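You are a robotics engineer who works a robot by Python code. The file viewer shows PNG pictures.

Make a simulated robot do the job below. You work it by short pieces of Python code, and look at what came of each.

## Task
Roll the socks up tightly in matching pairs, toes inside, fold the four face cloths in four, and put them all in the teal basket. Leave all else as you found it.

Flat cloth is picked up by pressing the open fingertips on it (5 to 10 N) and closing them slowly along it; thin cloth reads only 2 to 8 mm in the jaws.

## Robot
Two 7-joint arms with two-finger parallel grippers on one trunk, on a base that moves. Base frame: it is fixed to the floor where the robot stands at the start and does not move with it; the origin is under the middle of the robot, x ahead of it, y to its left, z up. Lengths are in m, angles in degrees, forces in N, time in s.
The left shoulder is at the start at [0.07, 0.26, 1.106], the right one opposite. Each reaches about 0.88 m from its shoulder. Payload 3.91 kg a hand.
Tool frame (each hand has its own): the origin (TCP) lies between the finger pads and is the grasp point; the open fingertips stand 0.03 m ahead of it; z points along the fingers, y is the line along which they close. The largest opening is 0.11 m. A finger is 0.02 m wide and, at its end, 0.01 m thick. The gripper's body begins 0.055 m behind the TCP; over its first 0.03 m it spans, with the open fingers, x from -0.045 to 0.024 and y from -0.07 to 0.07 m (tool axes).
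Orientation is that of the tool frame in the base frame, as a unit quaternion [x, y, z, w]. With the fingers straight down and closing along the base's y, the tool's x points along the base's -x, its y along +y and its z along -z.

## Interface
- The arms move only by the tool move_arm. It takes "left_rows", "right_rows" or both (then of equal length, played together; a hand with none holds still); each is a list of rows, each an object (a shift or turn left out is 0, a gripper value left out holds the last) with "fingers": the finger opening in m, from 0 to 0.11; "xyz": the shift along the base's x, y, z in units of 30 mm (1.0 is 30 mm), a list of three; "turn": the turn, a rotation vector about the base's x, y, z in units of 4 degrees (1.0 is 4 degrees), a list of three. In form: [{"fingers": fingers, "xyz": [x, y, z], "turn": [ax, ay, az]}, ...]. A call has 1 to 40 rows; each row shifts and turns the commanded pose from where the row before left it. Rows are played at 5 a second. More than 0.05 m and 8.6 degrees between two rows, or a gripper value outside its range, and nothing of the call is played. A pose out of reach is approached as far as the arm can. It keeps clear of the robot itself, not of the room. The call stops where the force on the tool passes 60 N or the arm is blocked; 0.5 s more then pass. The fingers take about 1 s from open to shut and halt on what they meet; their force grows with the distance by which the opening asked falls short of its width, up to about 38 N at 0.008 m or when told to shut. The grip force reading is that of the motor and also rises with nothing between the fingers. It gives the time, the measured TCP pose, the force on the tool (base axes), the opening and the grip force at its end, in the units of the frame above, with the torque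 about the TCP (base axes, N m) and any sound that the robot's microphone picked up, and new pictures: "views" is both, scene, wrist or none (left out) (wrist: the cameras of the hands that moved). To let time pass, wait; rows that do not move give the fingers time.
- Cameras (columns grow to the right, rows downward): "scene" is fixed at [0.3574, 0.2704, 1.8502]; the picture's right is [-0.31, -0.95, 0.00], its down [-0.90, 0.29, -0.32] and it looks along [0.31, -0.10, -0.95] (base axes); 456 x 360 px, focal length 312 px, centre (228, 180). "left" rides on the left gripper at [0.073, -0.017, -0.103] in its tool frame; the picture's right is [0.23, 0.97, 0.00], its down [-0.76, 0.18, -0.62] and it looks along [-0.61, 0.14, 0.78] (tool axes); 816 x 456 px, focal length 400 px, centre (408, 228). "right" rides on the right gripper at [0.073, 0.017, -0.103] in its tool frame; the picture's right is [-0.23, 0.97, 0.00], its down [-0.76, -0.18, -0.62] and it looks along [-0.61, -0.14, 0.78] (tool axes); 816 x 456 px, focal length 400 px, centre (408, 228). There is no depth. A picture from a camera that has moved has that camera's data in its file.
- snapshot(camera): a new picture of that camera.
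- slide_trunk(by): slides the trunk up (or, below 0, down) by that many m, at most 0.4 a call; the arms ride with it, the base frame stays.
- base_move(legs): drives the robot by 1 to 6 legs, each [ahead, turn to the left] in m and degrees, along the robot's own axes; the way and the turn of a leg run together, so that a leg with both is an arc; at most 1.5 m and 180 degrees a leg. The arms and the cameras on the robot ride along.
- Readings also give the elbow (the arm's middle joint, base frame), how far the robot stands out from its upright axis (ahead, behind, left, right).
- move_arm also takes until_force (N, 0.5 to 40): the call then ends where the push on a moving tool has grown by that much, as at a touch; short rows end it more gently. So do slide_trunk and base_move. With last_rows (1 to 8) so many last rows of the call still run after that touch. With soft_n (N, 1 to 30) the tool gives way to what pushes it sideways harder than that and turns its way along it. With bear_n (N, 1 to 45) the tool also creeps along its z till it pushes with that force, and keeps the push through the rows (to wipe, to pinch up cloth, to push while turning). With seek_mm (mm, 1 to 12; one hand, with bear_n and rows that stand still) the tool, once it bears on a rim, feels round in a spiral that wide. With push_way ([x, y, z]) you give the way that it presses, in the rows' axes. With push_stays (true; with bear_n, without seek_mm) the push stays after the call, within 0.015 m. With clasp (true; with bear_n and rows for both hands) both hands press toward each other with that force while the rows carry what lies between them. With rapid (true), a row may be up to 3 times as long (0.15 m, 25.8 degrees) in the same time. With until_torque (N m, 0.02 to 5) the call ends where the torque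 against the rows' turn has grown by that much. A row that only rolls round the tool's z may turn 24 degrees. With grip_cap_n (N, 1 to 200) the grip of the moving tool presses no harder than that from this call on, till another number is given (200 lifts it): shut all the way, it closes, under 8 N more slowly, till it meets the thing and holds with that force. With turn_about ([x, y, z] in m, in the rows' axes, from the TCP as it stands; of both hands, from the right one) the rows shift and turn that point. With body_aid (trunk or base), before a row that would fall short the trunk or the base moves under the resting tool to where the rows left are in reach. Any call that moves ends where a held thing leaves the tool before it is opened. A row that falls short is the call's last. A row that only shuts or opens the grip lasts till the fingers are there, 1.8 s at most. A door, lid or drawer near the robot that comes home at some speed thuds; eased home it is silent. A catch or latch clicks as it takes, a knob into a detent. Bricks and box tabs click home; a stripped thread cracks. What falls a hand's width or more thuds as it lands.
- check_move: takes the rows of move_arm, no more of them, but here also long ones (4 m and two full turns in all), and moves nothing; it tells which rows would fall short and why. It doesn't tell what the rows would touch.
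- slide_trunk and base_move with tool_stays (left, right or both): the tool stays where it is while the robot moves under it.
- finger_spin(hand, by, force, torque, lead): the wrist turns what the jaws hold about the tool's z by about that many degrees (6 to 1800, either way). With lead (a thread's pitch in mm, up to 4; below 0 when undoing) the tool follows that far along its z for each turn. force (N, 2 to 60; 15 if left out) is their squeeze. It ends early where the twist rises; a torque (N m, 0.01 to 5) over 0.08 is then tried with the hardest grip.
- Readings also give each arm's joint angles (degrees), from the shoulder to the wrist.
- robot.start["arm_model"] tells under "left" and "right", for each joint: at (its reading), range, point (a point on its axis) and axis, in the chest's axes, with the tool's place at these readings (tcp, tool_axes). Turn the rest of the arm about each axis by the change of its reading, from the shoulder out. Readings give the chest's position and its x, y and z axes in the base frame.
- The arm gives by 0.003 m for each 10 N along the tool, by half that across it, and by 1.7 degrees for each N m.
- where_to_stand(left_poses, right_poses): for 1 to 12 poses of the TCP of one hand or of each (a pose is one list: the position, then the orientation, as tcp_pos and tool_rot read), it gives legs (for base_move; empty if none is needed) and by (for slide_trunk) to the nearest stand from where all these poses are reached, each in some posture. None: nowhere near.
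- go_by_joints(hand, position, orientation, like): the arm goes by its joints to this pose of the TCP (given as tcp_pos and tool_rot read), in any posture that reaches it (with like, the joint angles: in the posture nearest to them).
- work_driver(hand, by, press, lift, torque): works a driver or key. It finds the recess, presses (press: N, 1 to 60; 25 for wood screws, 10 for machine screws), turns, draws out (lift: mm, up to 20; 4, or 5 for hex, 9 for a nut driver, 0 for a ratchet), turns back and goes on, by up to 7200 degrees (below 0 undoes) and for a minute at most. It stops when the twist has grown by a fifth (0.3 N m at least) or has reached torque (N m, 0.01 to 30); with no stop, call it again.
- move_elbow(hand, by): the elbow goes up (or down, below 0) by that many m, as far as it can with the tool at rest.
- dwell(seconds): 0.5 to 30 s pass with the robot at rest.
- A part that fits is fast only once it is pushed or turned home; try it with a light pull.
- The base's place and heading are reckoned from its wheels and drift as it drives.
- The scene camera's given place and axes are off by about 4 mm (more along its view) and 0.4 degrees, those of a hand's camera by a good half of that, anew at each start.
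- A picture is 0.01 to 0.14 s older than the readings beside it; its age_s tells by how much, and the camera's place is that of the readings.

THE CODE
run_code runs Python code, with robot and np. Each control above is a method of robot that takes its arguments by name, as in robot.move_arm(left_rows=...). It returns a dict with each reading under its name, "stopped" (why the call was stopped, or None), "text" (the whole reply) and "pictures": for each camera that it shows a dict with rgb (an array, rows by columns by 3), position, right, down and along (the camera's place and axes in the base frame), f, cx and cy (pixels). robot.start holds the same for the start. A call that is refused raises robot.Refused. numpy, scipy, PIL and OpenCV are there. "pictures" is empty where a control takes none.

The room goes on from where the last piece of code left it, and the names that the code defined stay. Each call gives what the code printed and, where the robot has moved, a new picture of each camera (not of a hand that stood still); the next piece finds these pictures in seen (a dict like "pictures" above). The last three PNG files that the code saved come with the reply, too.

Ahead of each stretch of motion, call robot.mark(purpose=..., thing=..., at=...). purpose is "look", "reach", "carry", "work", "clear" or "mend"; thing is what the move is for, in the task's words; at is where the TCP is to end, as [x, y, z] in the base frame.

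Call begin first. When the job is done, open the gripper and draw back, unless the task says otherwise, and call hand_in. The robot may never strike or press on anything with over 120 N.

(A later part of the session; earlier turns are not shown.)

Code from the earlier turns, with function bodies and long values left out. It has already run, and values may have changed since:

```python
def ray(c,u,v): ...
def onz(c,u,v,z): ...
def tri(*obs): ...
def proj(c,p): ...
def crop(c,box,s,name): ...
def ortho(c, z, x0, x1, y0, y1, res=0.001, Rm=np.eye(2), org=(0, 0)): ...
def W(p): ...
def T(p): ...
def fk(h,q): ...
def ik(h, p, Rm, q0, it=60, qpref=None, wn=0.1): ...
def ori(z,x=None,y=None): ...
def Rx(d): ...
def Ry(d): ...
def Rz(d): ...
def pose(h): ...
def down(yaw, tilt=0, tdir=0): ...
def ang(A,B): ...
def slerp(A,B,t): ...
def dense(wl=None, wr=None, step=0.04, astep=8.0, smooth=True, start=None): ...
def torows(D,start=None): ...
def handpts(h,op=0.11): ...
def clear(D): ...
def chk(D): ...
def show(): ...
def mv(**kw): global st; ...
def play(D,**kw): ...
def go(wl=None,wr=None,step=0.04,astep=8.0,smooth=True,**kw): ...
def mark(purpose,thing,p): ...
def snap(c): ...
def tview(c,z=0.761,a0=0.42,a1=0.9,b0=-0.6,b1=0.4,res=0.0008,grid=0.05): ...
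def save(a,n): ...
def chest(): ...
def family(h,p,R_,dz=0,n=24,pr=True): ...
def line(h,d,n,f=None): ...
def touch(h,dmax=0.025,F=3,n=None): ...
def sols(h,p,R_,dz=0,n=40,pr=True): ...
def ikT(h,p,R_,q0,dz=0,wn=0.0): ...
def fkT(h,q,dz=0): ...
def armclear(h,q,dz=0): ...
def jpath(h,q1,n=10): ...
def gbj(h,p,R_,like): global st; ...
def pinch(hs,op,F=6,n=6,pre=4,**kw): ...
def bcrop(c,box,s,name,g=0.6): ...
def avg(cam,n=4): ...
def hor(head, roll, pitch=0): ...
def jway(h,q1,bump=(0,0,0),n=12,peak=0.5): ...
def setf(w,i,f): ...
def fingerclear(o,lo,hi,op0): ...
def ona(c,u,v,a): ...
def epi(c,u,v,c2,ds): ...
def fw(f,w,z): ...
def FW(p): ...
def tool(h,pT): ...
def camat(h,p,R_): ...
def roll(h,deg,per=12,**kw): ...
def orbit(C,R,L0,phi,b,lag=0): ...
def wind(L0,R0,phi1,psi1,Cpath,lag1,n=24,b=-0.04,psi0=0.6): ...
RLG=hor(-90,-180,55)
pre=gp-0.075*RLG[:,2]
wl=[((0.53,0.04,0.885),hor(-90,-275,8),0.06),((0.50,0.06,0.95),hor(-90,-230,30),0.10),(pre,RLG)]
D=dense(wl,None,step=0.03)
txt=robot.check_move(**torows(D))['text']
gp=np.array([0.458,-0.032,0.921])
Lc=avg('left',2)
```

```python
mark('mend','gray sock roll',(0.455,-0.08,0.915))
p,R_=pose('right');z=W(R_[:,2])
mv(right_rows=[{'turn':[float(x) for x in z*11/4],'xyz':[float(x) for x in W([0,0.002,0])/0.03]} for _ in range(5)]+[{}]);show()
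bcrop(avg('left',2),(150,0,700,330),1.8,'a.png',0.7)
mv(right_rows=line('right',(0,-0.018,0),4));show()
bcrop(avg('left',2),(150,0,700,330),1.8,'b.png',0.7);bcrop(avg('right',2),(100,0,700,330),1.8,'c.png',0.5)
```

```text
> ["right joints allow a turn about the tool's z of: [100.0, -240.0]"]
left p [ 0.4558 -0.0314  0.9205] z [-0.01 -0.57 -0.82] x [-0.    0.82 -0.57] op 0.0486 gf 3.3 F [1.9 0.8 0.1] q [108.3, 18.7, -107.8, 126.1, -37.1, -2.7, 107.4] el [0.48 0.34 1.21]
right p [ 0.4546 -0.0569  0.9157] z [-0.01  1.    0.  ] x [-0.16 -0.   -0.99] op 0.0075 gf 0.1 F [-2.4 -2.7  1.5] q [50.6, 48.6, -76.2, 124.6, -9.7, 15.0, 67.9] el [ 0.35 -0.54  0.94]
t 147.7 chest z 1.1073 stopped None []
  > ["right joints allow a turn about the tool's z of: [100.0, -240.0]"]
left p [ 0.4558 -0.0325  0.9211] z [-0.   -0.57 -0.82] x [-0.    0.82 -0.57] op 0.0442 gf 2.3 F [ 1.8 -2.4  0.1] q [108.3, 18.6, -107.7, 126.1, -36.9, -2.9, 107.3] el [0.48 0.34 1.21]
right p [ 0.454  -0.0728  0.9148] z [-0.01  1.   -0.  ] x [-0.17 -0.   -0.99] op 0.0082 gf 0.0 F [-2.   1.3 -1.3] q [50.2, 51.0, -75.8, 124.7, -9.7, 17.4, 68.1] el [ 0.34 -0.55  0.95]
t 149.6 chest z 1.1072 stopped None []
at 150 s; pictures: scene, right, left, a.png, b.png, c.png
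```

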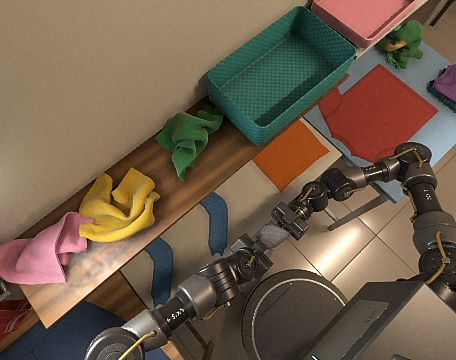

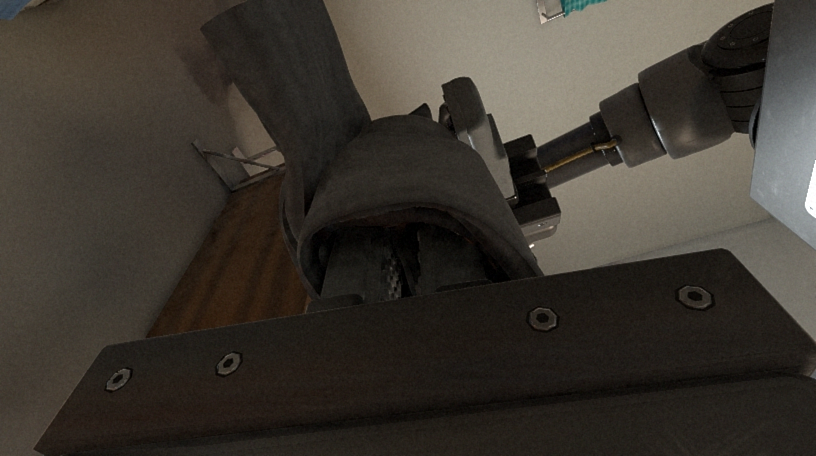

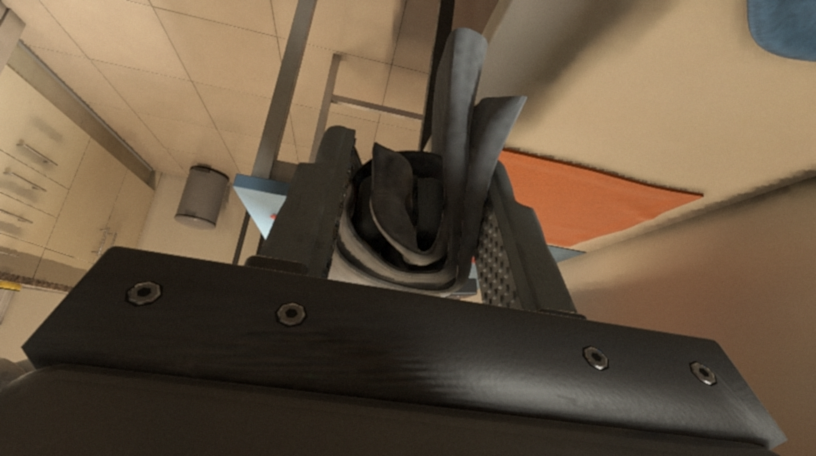

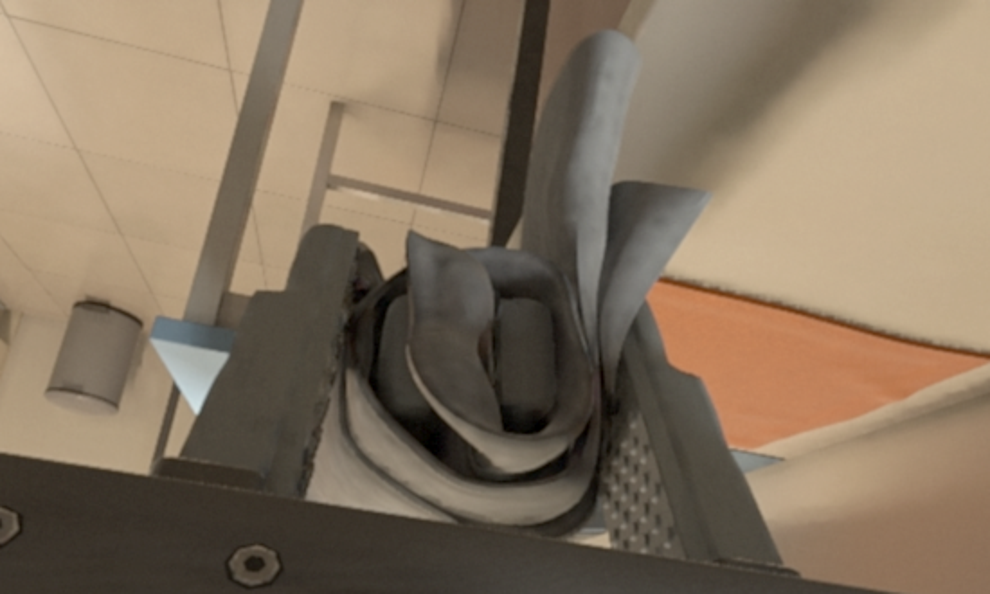

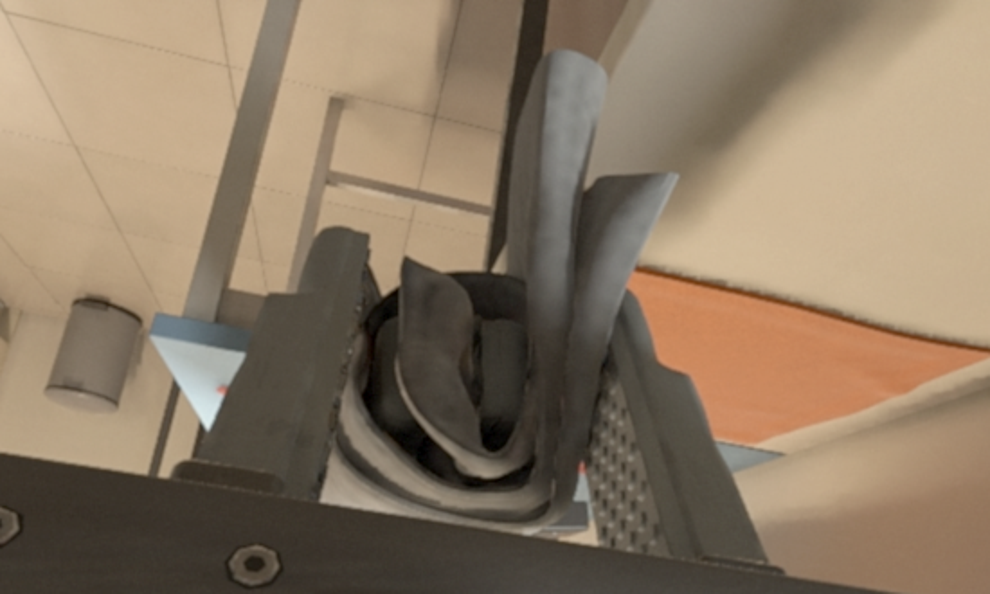

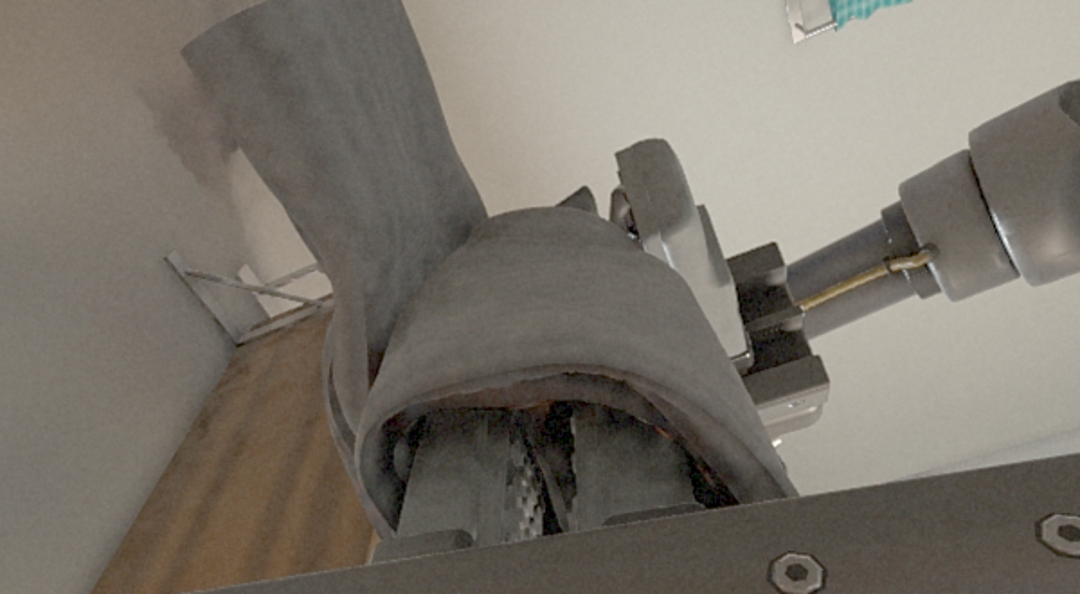

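```python
pl_,Rl_=pose('left')
mark('mend','gray sock roll',(0.457,-0.064,0.921))
go(wl=[(pl_+[0.001,0,0],None,0.07),(None,None,0.075),((0.457,-0.064,0.921),RLG,0.075)],step=0.015,smooth=False)
mv(left_rows=[{'fingers':0.06},{'fingers':0.045},{'fingers':0.03},{'fingers':0.03},{'fingers':0.03}],grip_cap_n=3);show()
bcrop(avg('left',2),(150,0,700,330),1.8,'a.png',0.7);bcrop(avg('right',2),(100,0,700,330),1.8,'c.png',0.5)
```

```text
> ["left joints allow a turn about the tool's z of: [280.0, -60.0]"]
  > ["left joints allow a turn about the tool's z of: [280.0, -60.0]"]
left p [ 0.4564 -0.064   0.9211] z [-0.01 -0.57 -0.82] x [-0.    0.82 -0.57] op 0.0513 gf 5.1 F [-0.2 -2.2  0.1] q [108.4, 13.6, -107.3, 122.6, -36.4, -2.9, 109.4] el [0.49 0.31 1.22]
right p [ 0.4546 -0.073   0.9147] z [-0.01  1.   -0.  ] x [-0.16 -0.   -0.99] op 0.0071 gf 0.1 F [-0.   0.9 -1.1] q [50.3, 51.0, -75.8, 124.7, -9.7, 17.3, 68.1] el [ 0.34 -0.55  0.95]
t 158.9 chest z 1.1068 stopped None []
at 159 s; pictures: scene, left, a.png, c.png
```

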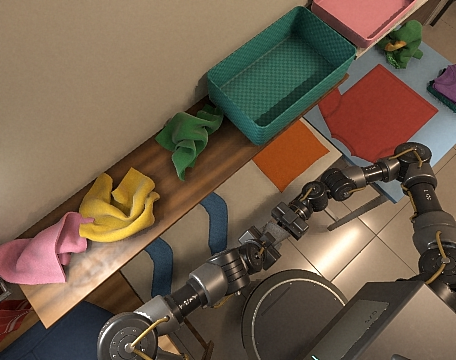

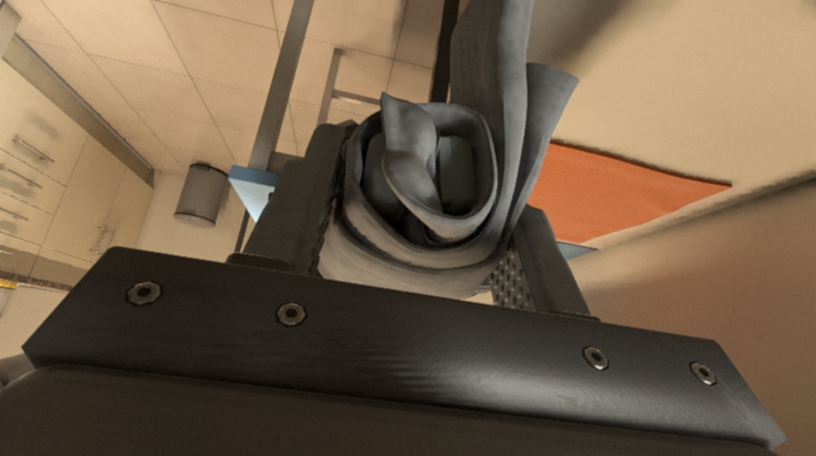

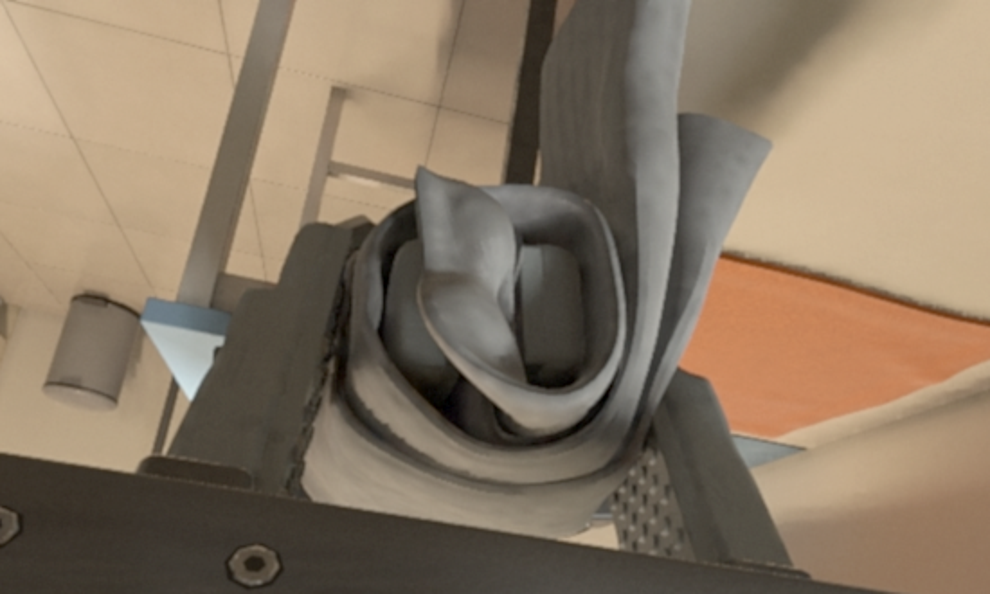

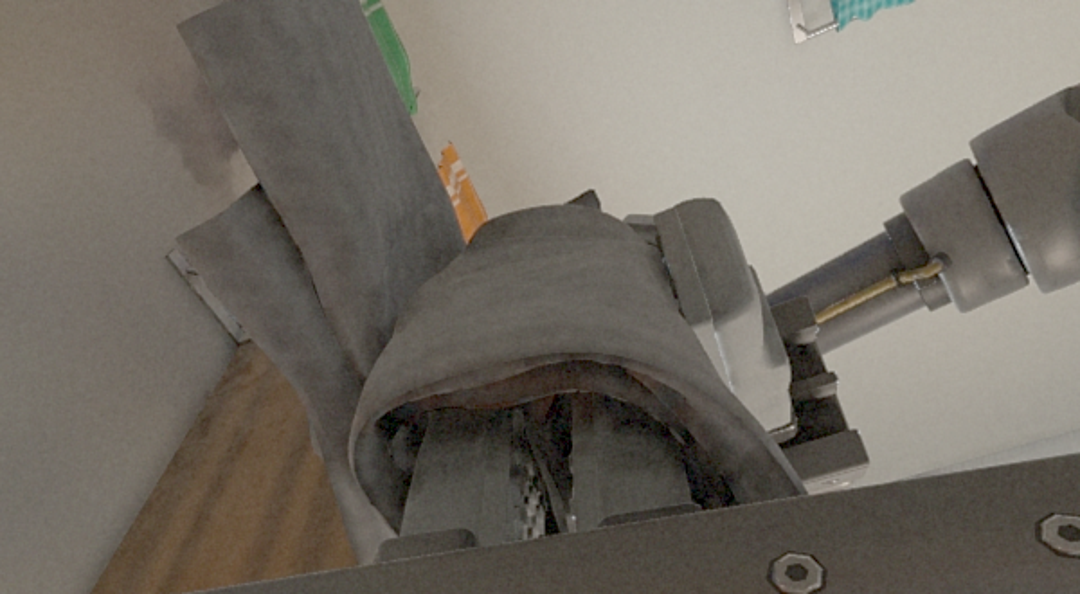

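```python
def wiggle(h,d,n,amp=8):
    p,R_=pose(h);z=W(R_[:,2]);a=[amp*(1 if i%4==0 else -1 if i%4==2 else 0) for i in range(n)];a[-1]=0;da=np.diff([0]+a)
    return [{'turn':[float(x) for x in z*da[i]/4],'xyz':[float(x) for x in W(np.array(d)/n)/0.03]} for i in range(n)]
mark('clear','gray sock roll',(0.455,-0.16,0.915))
mv(right_rows=wiggle('right',(0,-0.028,0),8));show()
bcrop(avg('left',2),(150,0,700,330),1.8,'a.png',0.7);bcrop(avg('right',2),(100,0,700,330),1.8,'c.png',0.5);crop(avg('scene'),(220,180,320,280),8,'b.png')
```

```text
> ["right joints allow a turn about the tool's z of: [100.0, -240.0]"]
left p [ 0.4559 -0.0655  0.921 ] z [-0.   -0.57 -0.82] x [ 0.    0.82 -0.57] op 0.0459 gf 4.3 F [-0.3 -4.   0.1] q [108.3, 13.3, -107.3, 122.7, -36.5, -3.4, 109.5] el [0.49 0.31 1.22]
right p [ 0.4548 -0.1005  0.9151] z [-0.01  1.   -0.  ] x [-0.17 -0.   -0.99] op 0.0075 gf 0.1 F [-0.3  2.4 -0.6] q [49.8, 55.1, -75.4, 124.5, -9.2, 21.7, 68.4] el [ 0.32 -0.57  0.96]
t 160.9 chest z 1.1074 stopped None []
at 161 s; pictures: scene, right, left, a.png, c.png, b.png
```

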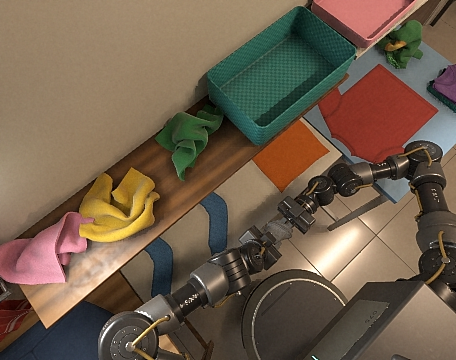

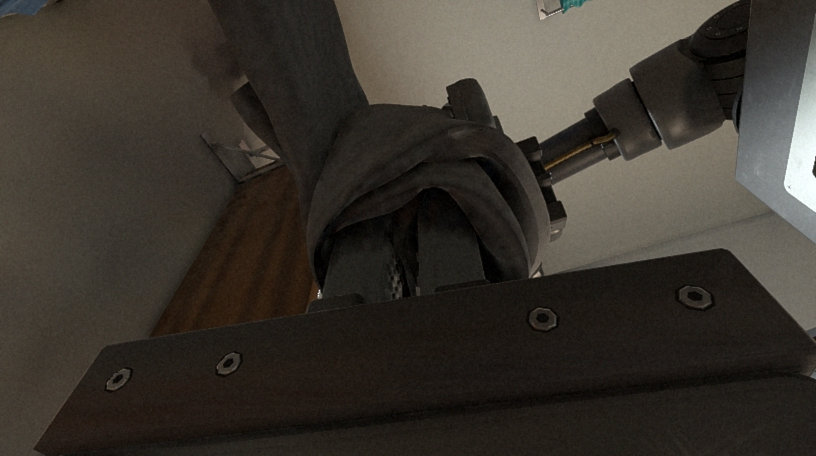

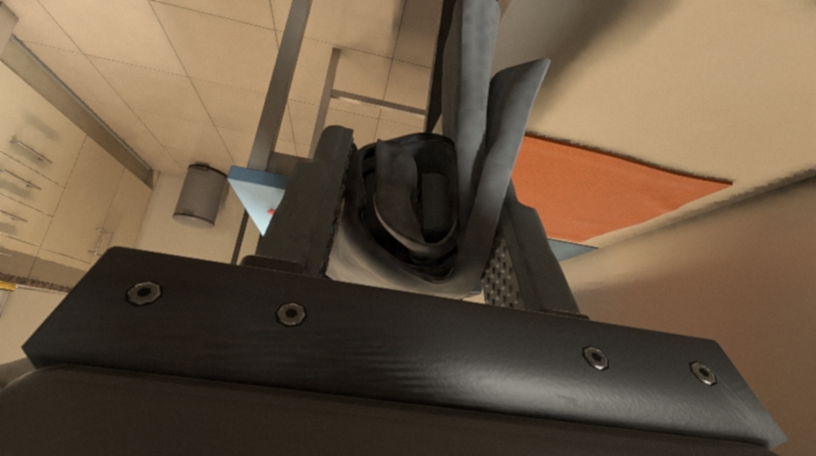

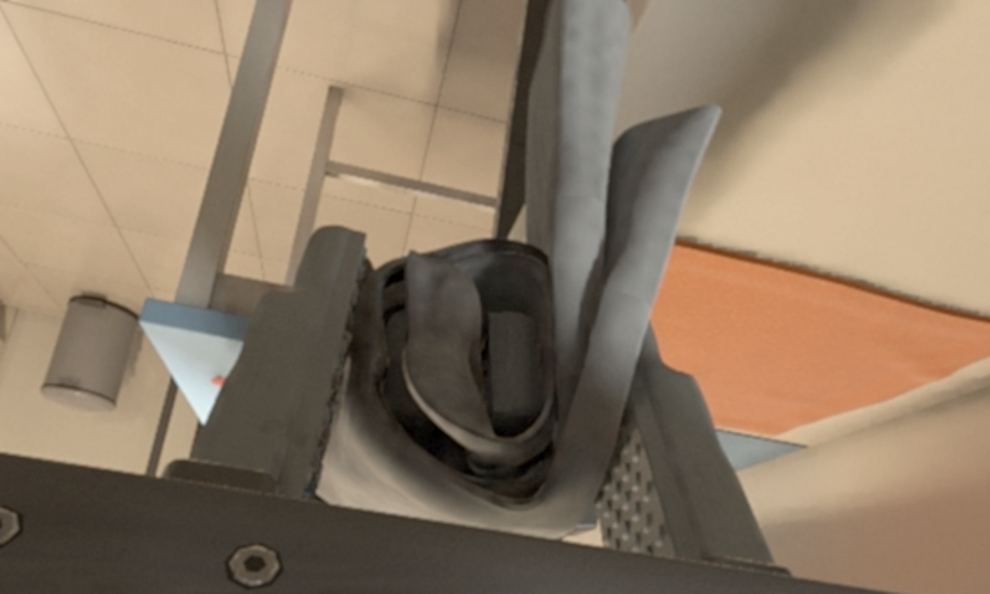

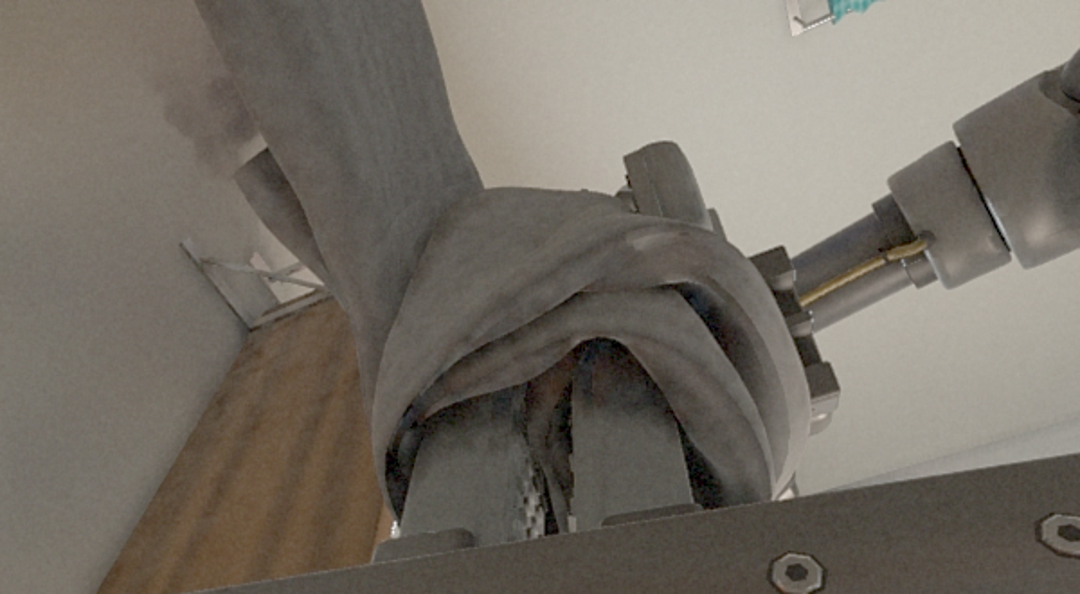

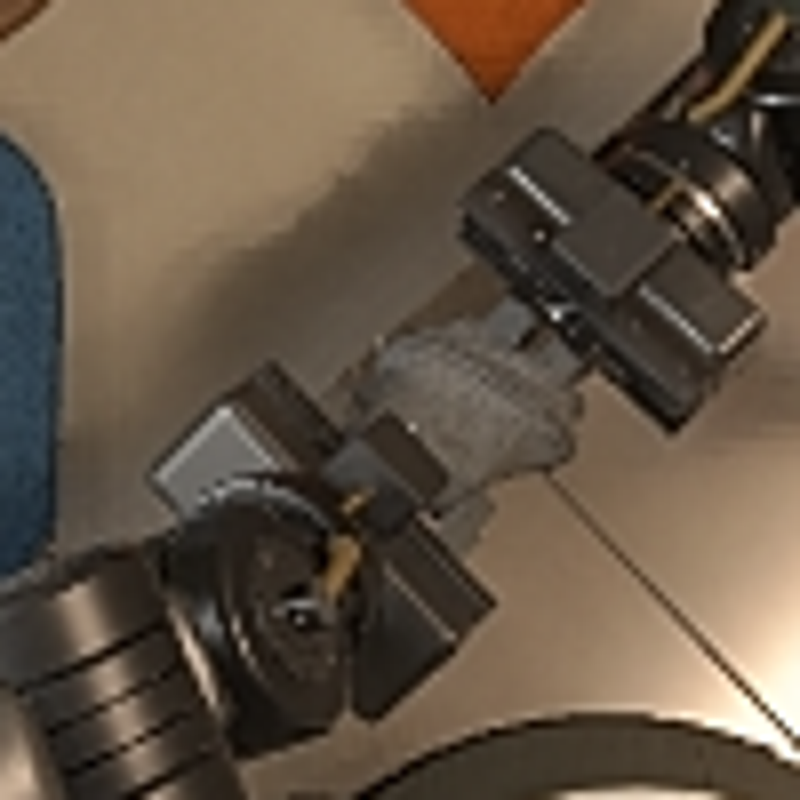

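```python
mark('mend','gray sock roll',(0.456,-0.046,0.923))
go(wl=[(None,None,0.062),(None,None,0.066),((0.456,-0.046,0.923),RLG,0.066)],wr=[(None,None,0.0115),(None,None,0.0115),(None,None,0.0115)],step=0.015,smooth=False)
bcrop(avg('left',2),(150,0,700,330),1.8,'a.png',0.6)
mv(left_rows=[{'fingers':0.05},{'fingers':0.035},{'fingers':0.02},{'fingers':0.012},{'fingers':0.012},{'fingers':0.012}],grip_cap_n=6);show()
bcrop(avg('left',2),(150,0,700,330),1.8,'b.png',0.6);bcrop(avg('right',2),(100,0,700,330),1.8,'c.png',0.5)
```

```text
> ["left joints allow a turn about the tool's z of: [280.0, -60.0]", "right joints allow a turn about the tool's z of: [100.0, -240.0]"]
  > ["left joints allow a turn about the tool's z of: [280.0, -60.0]"]
left p [ 0.4593 -0.0438  0.923 ] z [ 0.01 -0.57 -0.82] x [-0.    0.82 -0.57] op 0.0221 gf 4.1 F [ 6.4 -0.   0.1] q [108.7, 16.6, -107.4, 124.8, -37.4, -3.5, 108.6] el [0.48 0.33 1.22]
right p [ 0.4522 -0.1013  0.9147] z [-0.01  1.   -0.  ] x [-0.17 -0.01 -0.98] op 0.0105 gf 0.1 F [-6.6 -1.1 -0.9] q [49.7, 55.4, -75.5, 124.9, -9.4, 21.7, 68.4] el [ 0.32 -0.57  0.96]
t 172.3 chest z 1.1074 stopped None []
at 173 s; pictures: scene, right, left, a.png, b.png, c.png
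```

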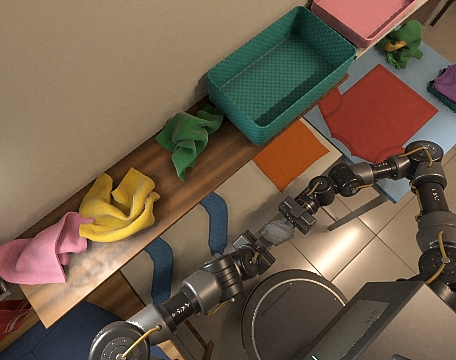

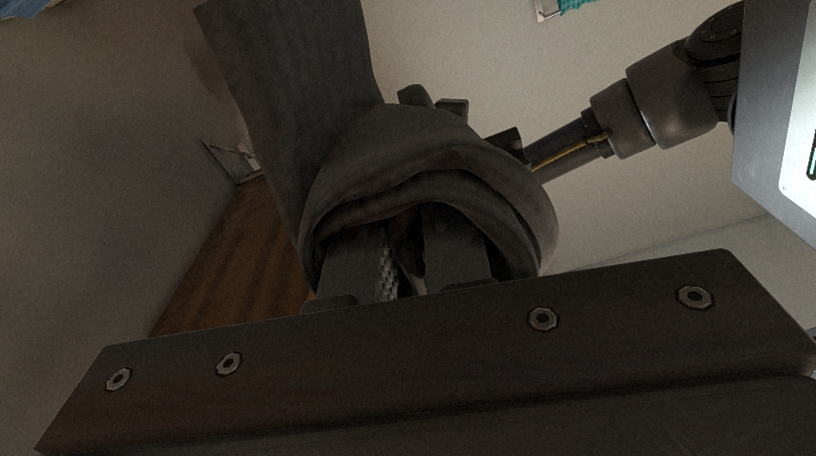

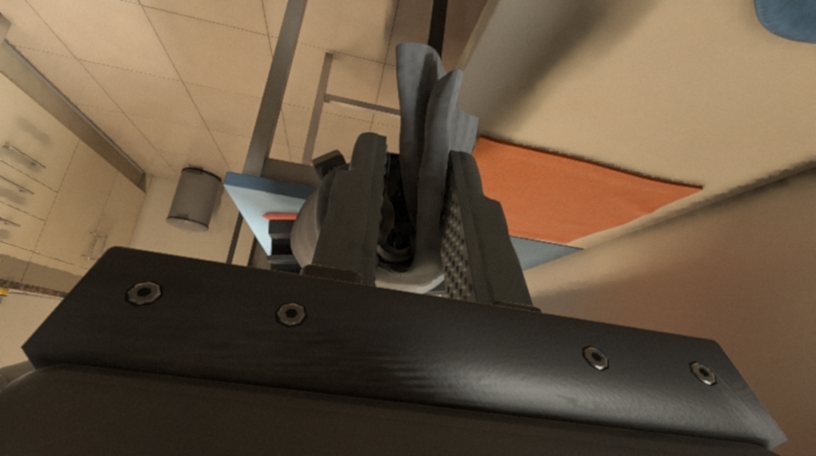

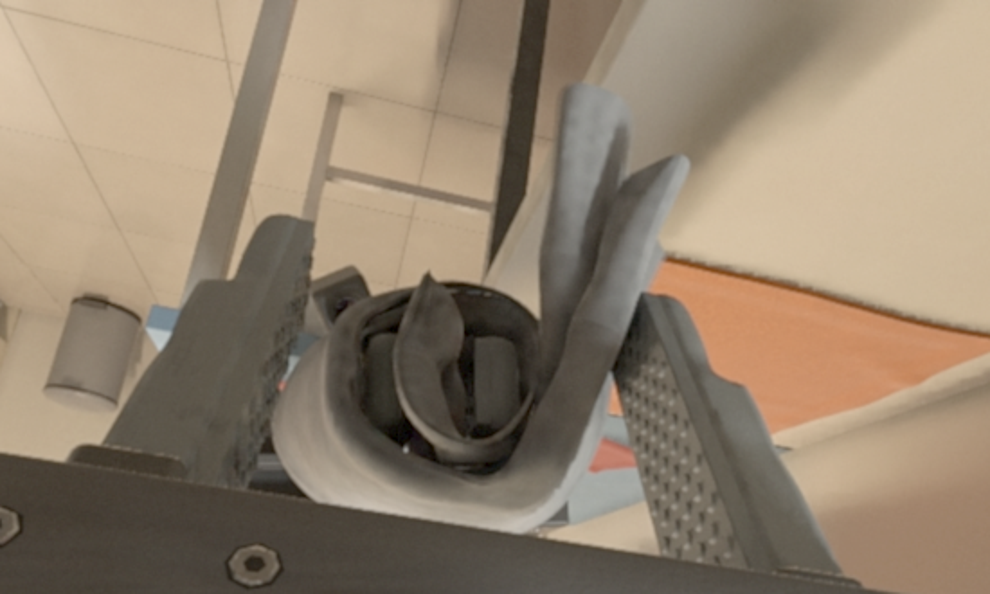

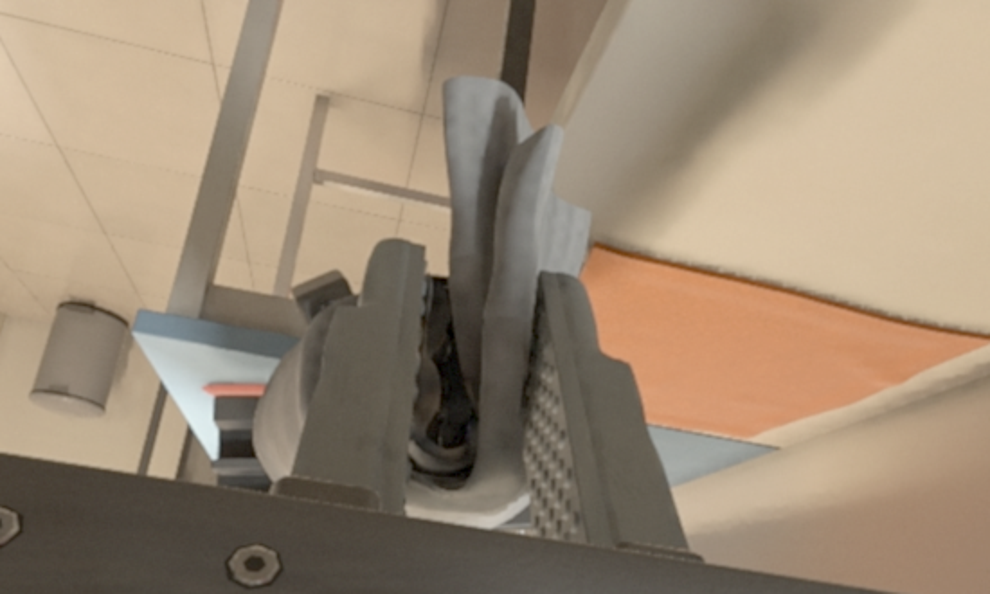

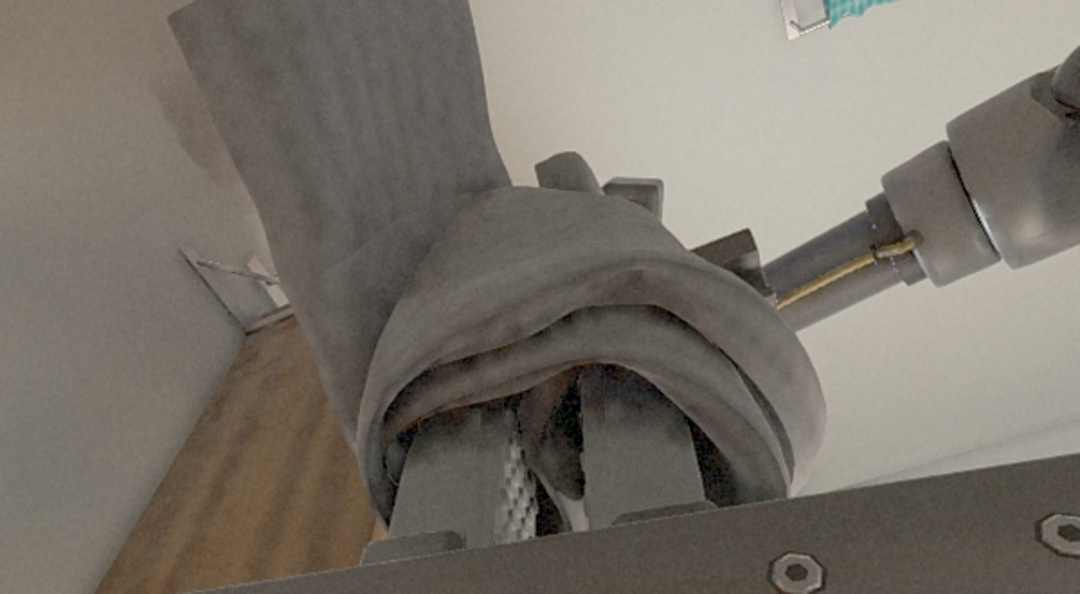

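```python
mv(left_rows=[{'fingers':0.004}]+[{} for _ in range(5)],right_rows=line('right',(0.001,-0.007,0),2)+[{} for _ in range(4)],grip_cap_n=12);show()
bcrop(avg('left',2),(150,0,700,330),1.8,'b.png',0.6);bcrop(avg('right',2),(100,0,700,330),1.8,'c.png',0.5)
```

```text
> ["left joints allow a turn about the tool's z of: [280.0, -60.0]", "right joints allow a turn about the tool's z of: [100.0, -240.0]"]
left p [ 0.4562 -0.0446  0.9237] z [ 0.   -0.57 -0.82] x [-0.    0.82 -0.57] op 0.0054 gf 2.0 F [ 0.1 -1.1  0.1] q [108.6, 16.5, -107.1, 125.0, -37.4, -3.0, 108.9] el [0.48 0.33 1.22]
right p [ 0.4553 -0.1084  0.9147] z [-0.    1.   -0.01] x [-0.17 -0.01 -0.99] op 0.0112 gf 0.0 F [-0.2 -0.2 -1.3] q [49.6, 56.4, -75.2, 124.6, -9.2, 22.4, 68.3] el [ 0.31 -0.57  0.96]
t 176.9 chest z 1.1074 stopped None []
at 178 s; pictures: scene, right, left, b.png, c.png
```

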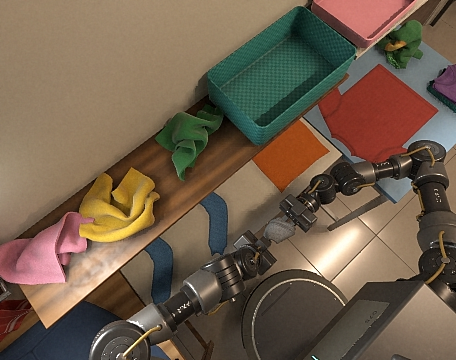

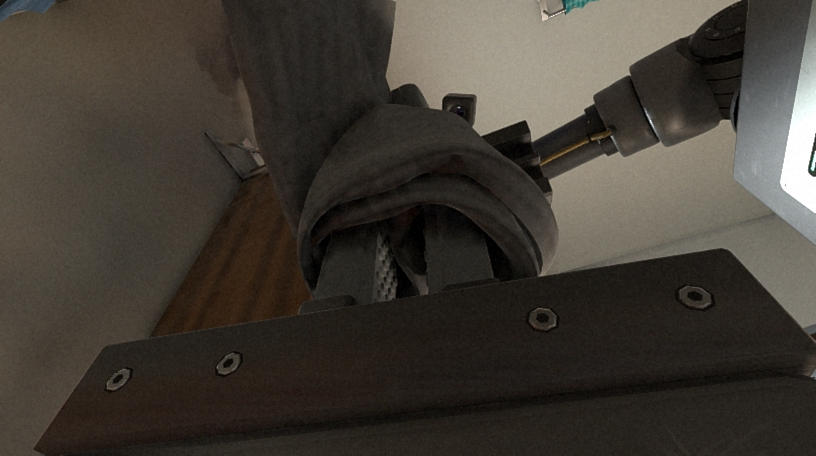

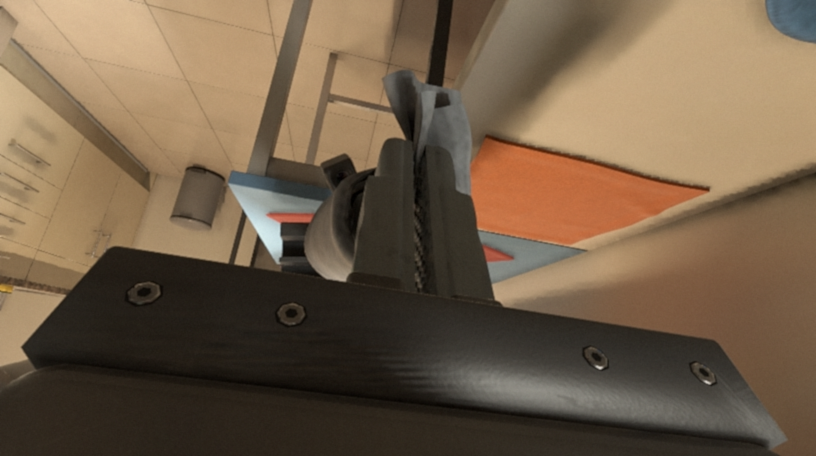

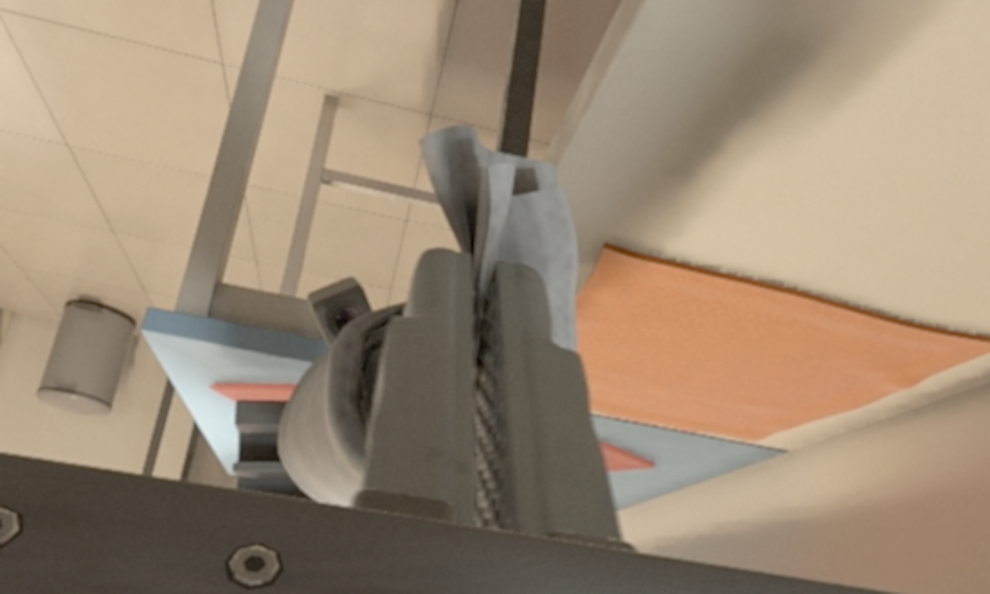

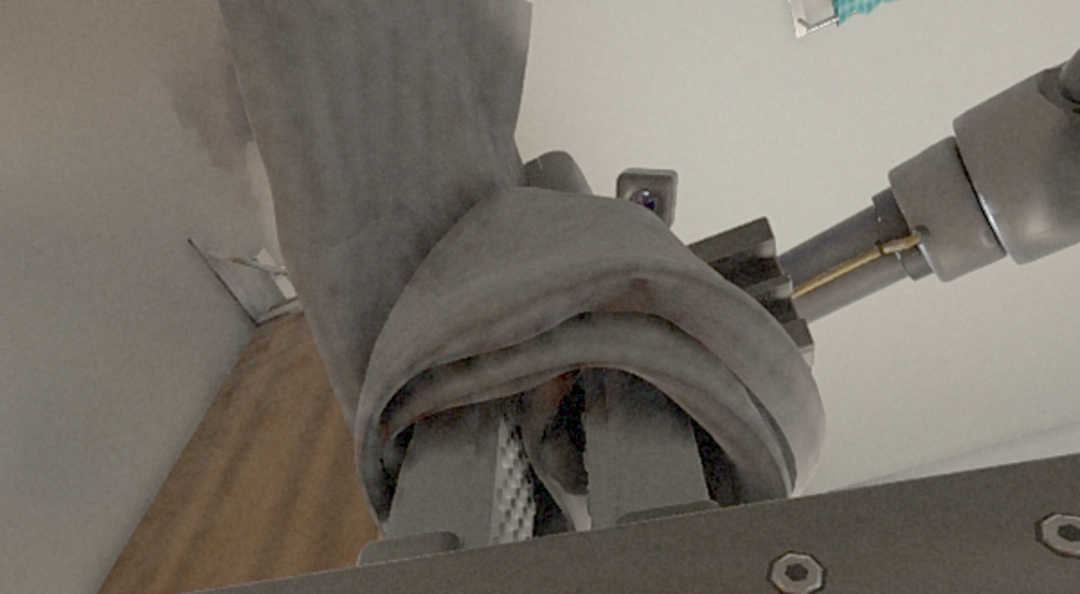

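```python
mark('work','gray socks, roll up',pose('right')[0])
mv(left_rows=[{'fingers':0.0},{}],right_rows=[{'fingers':0.0},{'fingers':0.0}])
p,R_=pose('right');z=W(R_[:,2])
mv(right_rows=[{'turn':[float(x) for x in -z*9/4]} for _ in range(5)]);show()
bcrop(avg('left',2),(150,0,700,330),1.8,'b.png',0.6);bcrop(avg('right',2),(100,0,700,330),1.8,'c.png',0.5);crop(avg('scene'),(220,180,320,280),8,'a.png')
```

```text
> ["left joints allow a turn about the tool's z of: [280.0, -60.0]", "right joints allow a turn about the tool's z of: [100.0, -240.0]"]
  > ["right joints allow a turn about the tool's z of: [150.0, -190.0]"]
left p [ 0.4564 -0.0447  0.9233] z [ 0.01 -0.57 -0.82] x [-0.    0.82 -0.57] op 0.0037 gf 14.1 F [ 1.2 -0.7  0.8] q [108.6, 16.5, -107.1, 125.1, -37.5, -3.4, 109.0] el [0.48 0.33 1.22]
right p [ 0.4554 -0.1088  0.9142] z [-0.01  1.   -0.  ] x [ 0.57  0.   -0.82] op 0.0048 gf 12.9 F [-1.4 -0.4 -1.4] q [51.1, 56.5, -77.3, 124.3, -8.0, 23.0, 23.5] el [ 0.32 -0.57  0.97]
t 180.3 chest z 1.1073 stopped None []
at 180 s; pictures: scene, right, b.png, c.png, a.png
```

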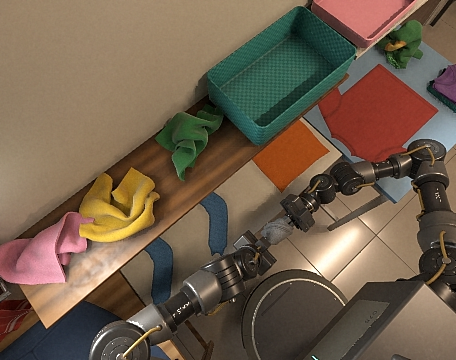

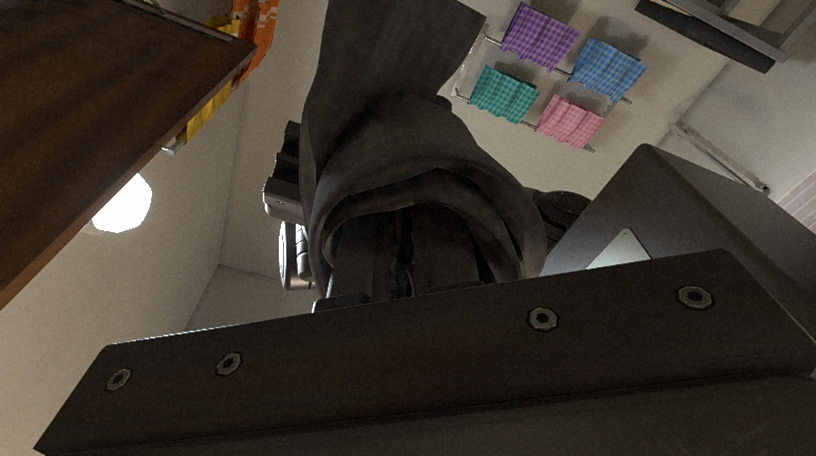

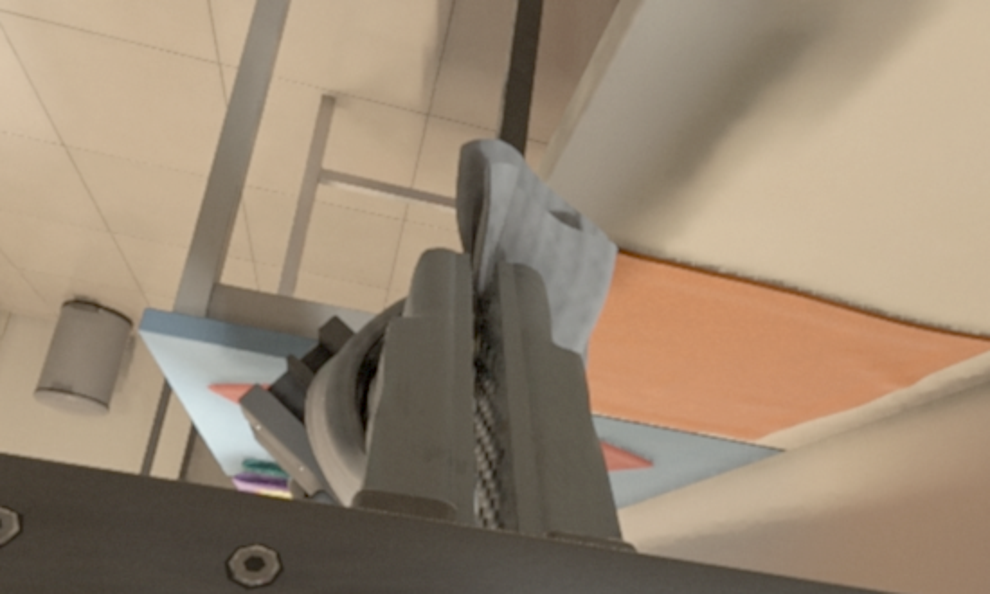

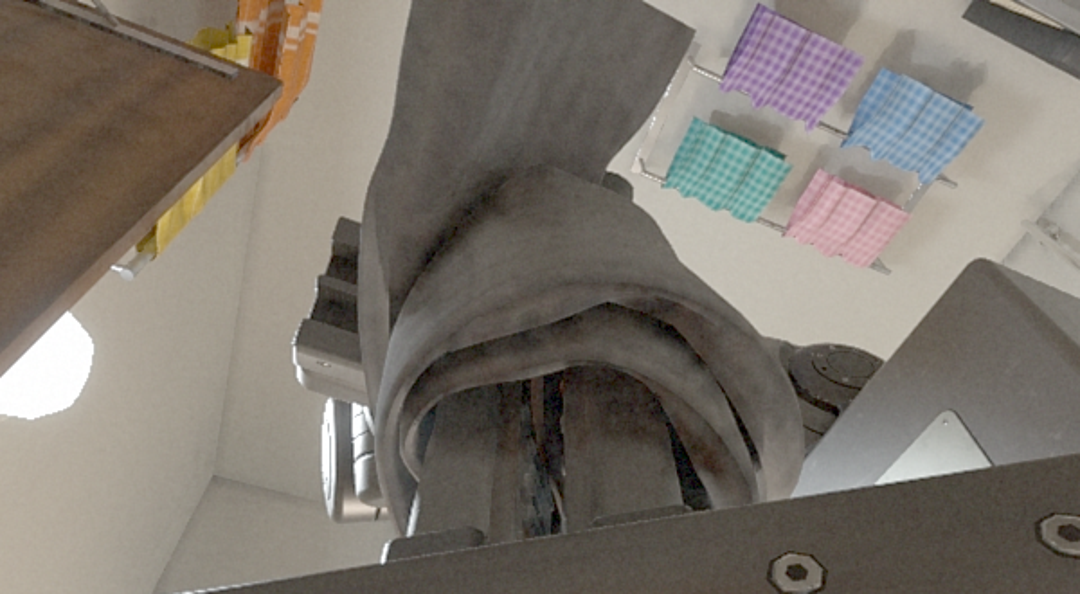

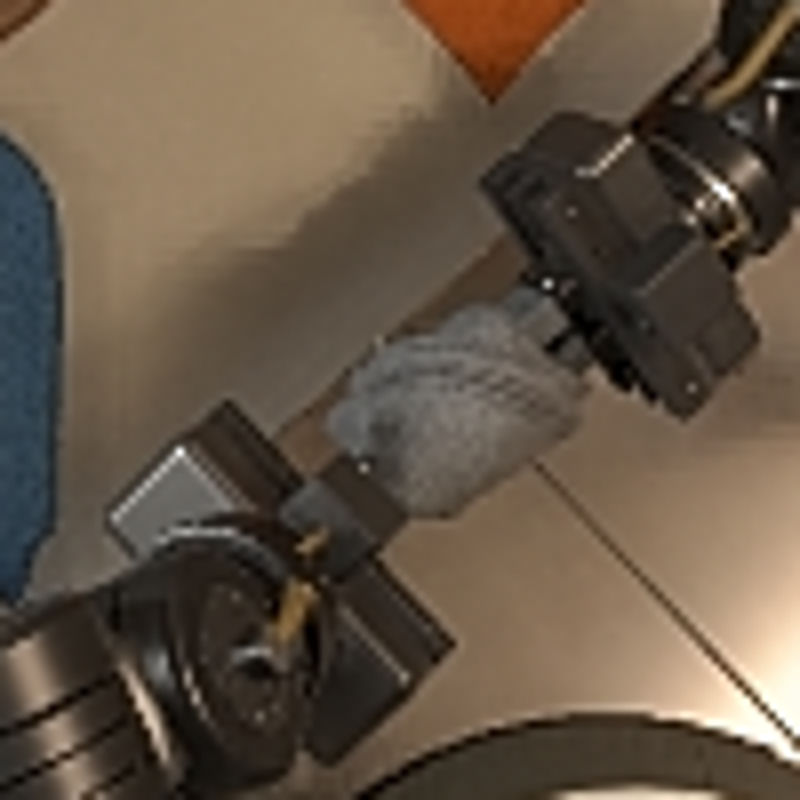

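```python
pl_,Rl_=pose('left');pr_,Rr_=pose('right')
RS=hor(0,162,10);RLS=down(0,10,180)
ps=np.array([0.553,-0.09,0.795])
wl=[(pl_+[0,0.004,0.004],None,0.03),((0.46,0.02,0.96),hor(-90,-180,60),0.06),((0.48,0.06,0.98),down(60,15,-110),0.10),((0.50,0.05,0.97),down(30,10,-150)),((0.515,0.02,0.96),down(10,10,180))]
wr=[(pr_,None),(pr_+[0.005,-0.005,0],hor(85,150,0)),((0.49,-0.10,0.90),hor(55,156,3)),((0.53,-0.075,0.875),hor(25,160,7)),((0.553,-0.052,0.85),RS)]
D=dense(wl,wr,step=0.03);chk(D)
for nm,h,p,R_ in [('R set','right',ps,RS),('L strip','left',(0.515,-0.09,0.815),RLS)]:
    print(nm);sols(h,p,R_,n=20)
```

```text
rows 14 clear {('left', 'shelf'): (-0.003, 13)} | every row is in reach
R set
   [ -7.  -9. -38. 118.  43. -24. -45.] elbow [ 0.11 -0.2   0.74] margin 14
   [ 13.   7. -69. 116.  78. -31. -37.] elbow [ 0.23 -0.29  0.74] margin 6
   [-16. -23. -21. 118.  20. -22. -51.] elbow [ 0.07 -0.11  0.77] margin 0
   [  73.   12. -123.  118.  -29. -115.  132.] elbow [ 0.48 -0.32  0.98] margin 0
L strip
   [ 90. -13. -97.  72. -84.  13.  -5.] elbow [0.49 0.13 1.11] margin 0
   [  98.  -14. -111.   77.  -69.   23.    1.] elbow [0.49 0.13 1.15] margin 9
   [ 104.  -15. -119.   80.  -58.   29.    7.] elbow [0.48 0.12 1.18] margin 8
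at 180 s; pictures: scene
```

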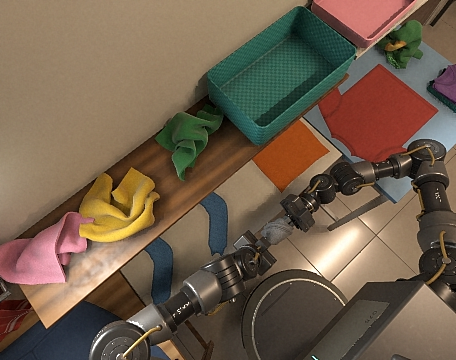

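```python
RS=hor(25,162,10);RLS=down(25,10,205)
ps=np.array([0.553,-0.09,0.795])
wl=[(pl_+[0,0.004,0.004],None,0.03),((0.46,0.02,0.955),hor(-90,-180,60),0.06),((0.465,0.06,0.96),down(65,18,-100),0.10),((0.47,0.07,0.95),down(45,10,-110)),((0.475,0.07,0.93),down(25,5,-150))]
wr=[(pr_,None),(pr_+[0.005,-0.005,0],hor(85,150,0)),((0.49,-0.10,0.90),hor(65,156,3)),((0.52,-0.075,0.875),hor(45,160,7)),((0.538,-0.056,0.85),RS)]
D=dense(wl,wr,step=0.03);txt=robot.check_move(**torows(D))['text'];print(txt,clear(D))
if 'every row' in txt:
    mark('carry','gray sock roll',ps)
    play(D,grip_cap_n=200);show()
    bcrop(avg('left',2),(300,0,816,330),1.8,'b.png',0.6);bcrop(avg('right',2),(100,0,700,330),1.8,'c.png',0.5);crop(avg('scene'),(200,170,300,270),8,'a.png')
```

```text
every row is in reach {}
  > ["left joints allow a turn about the tool's z of: [220.0, -130.0]", "right joints allow a turn about the tool's z of: [190.0, -150.0]"]
left p [0.4752 0.0705 0.9299] z [-0.08 -0.04 -1.  ] x [ 0.91  0.41 -0.09] op 0.1003 gf 0.1 F [ 0.4 -0.2  0.2] q [123.4, 11.3, -117.4, 119.5, -53.3, 22.8, 41.6] el [0.45 0.3  1.3 ]
right p [ 0.5386 -0.0551  0.8503] z [ 0.89  0.42 -0.18] x [-0.02 -0.35 -0.94] op 0.0041 gf 37.8 F [ 0.1 -0.  -1.3] q [16.8, 19.2, -65.1, 129.3, 46.9, -46.7, -21.1] el [ 0.25 -0.37  0.76]
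t 183.2 chest z 1.1068 stopped None []
at 184 s; pictures: scene, right, left, b.png, c.png, a.png
```

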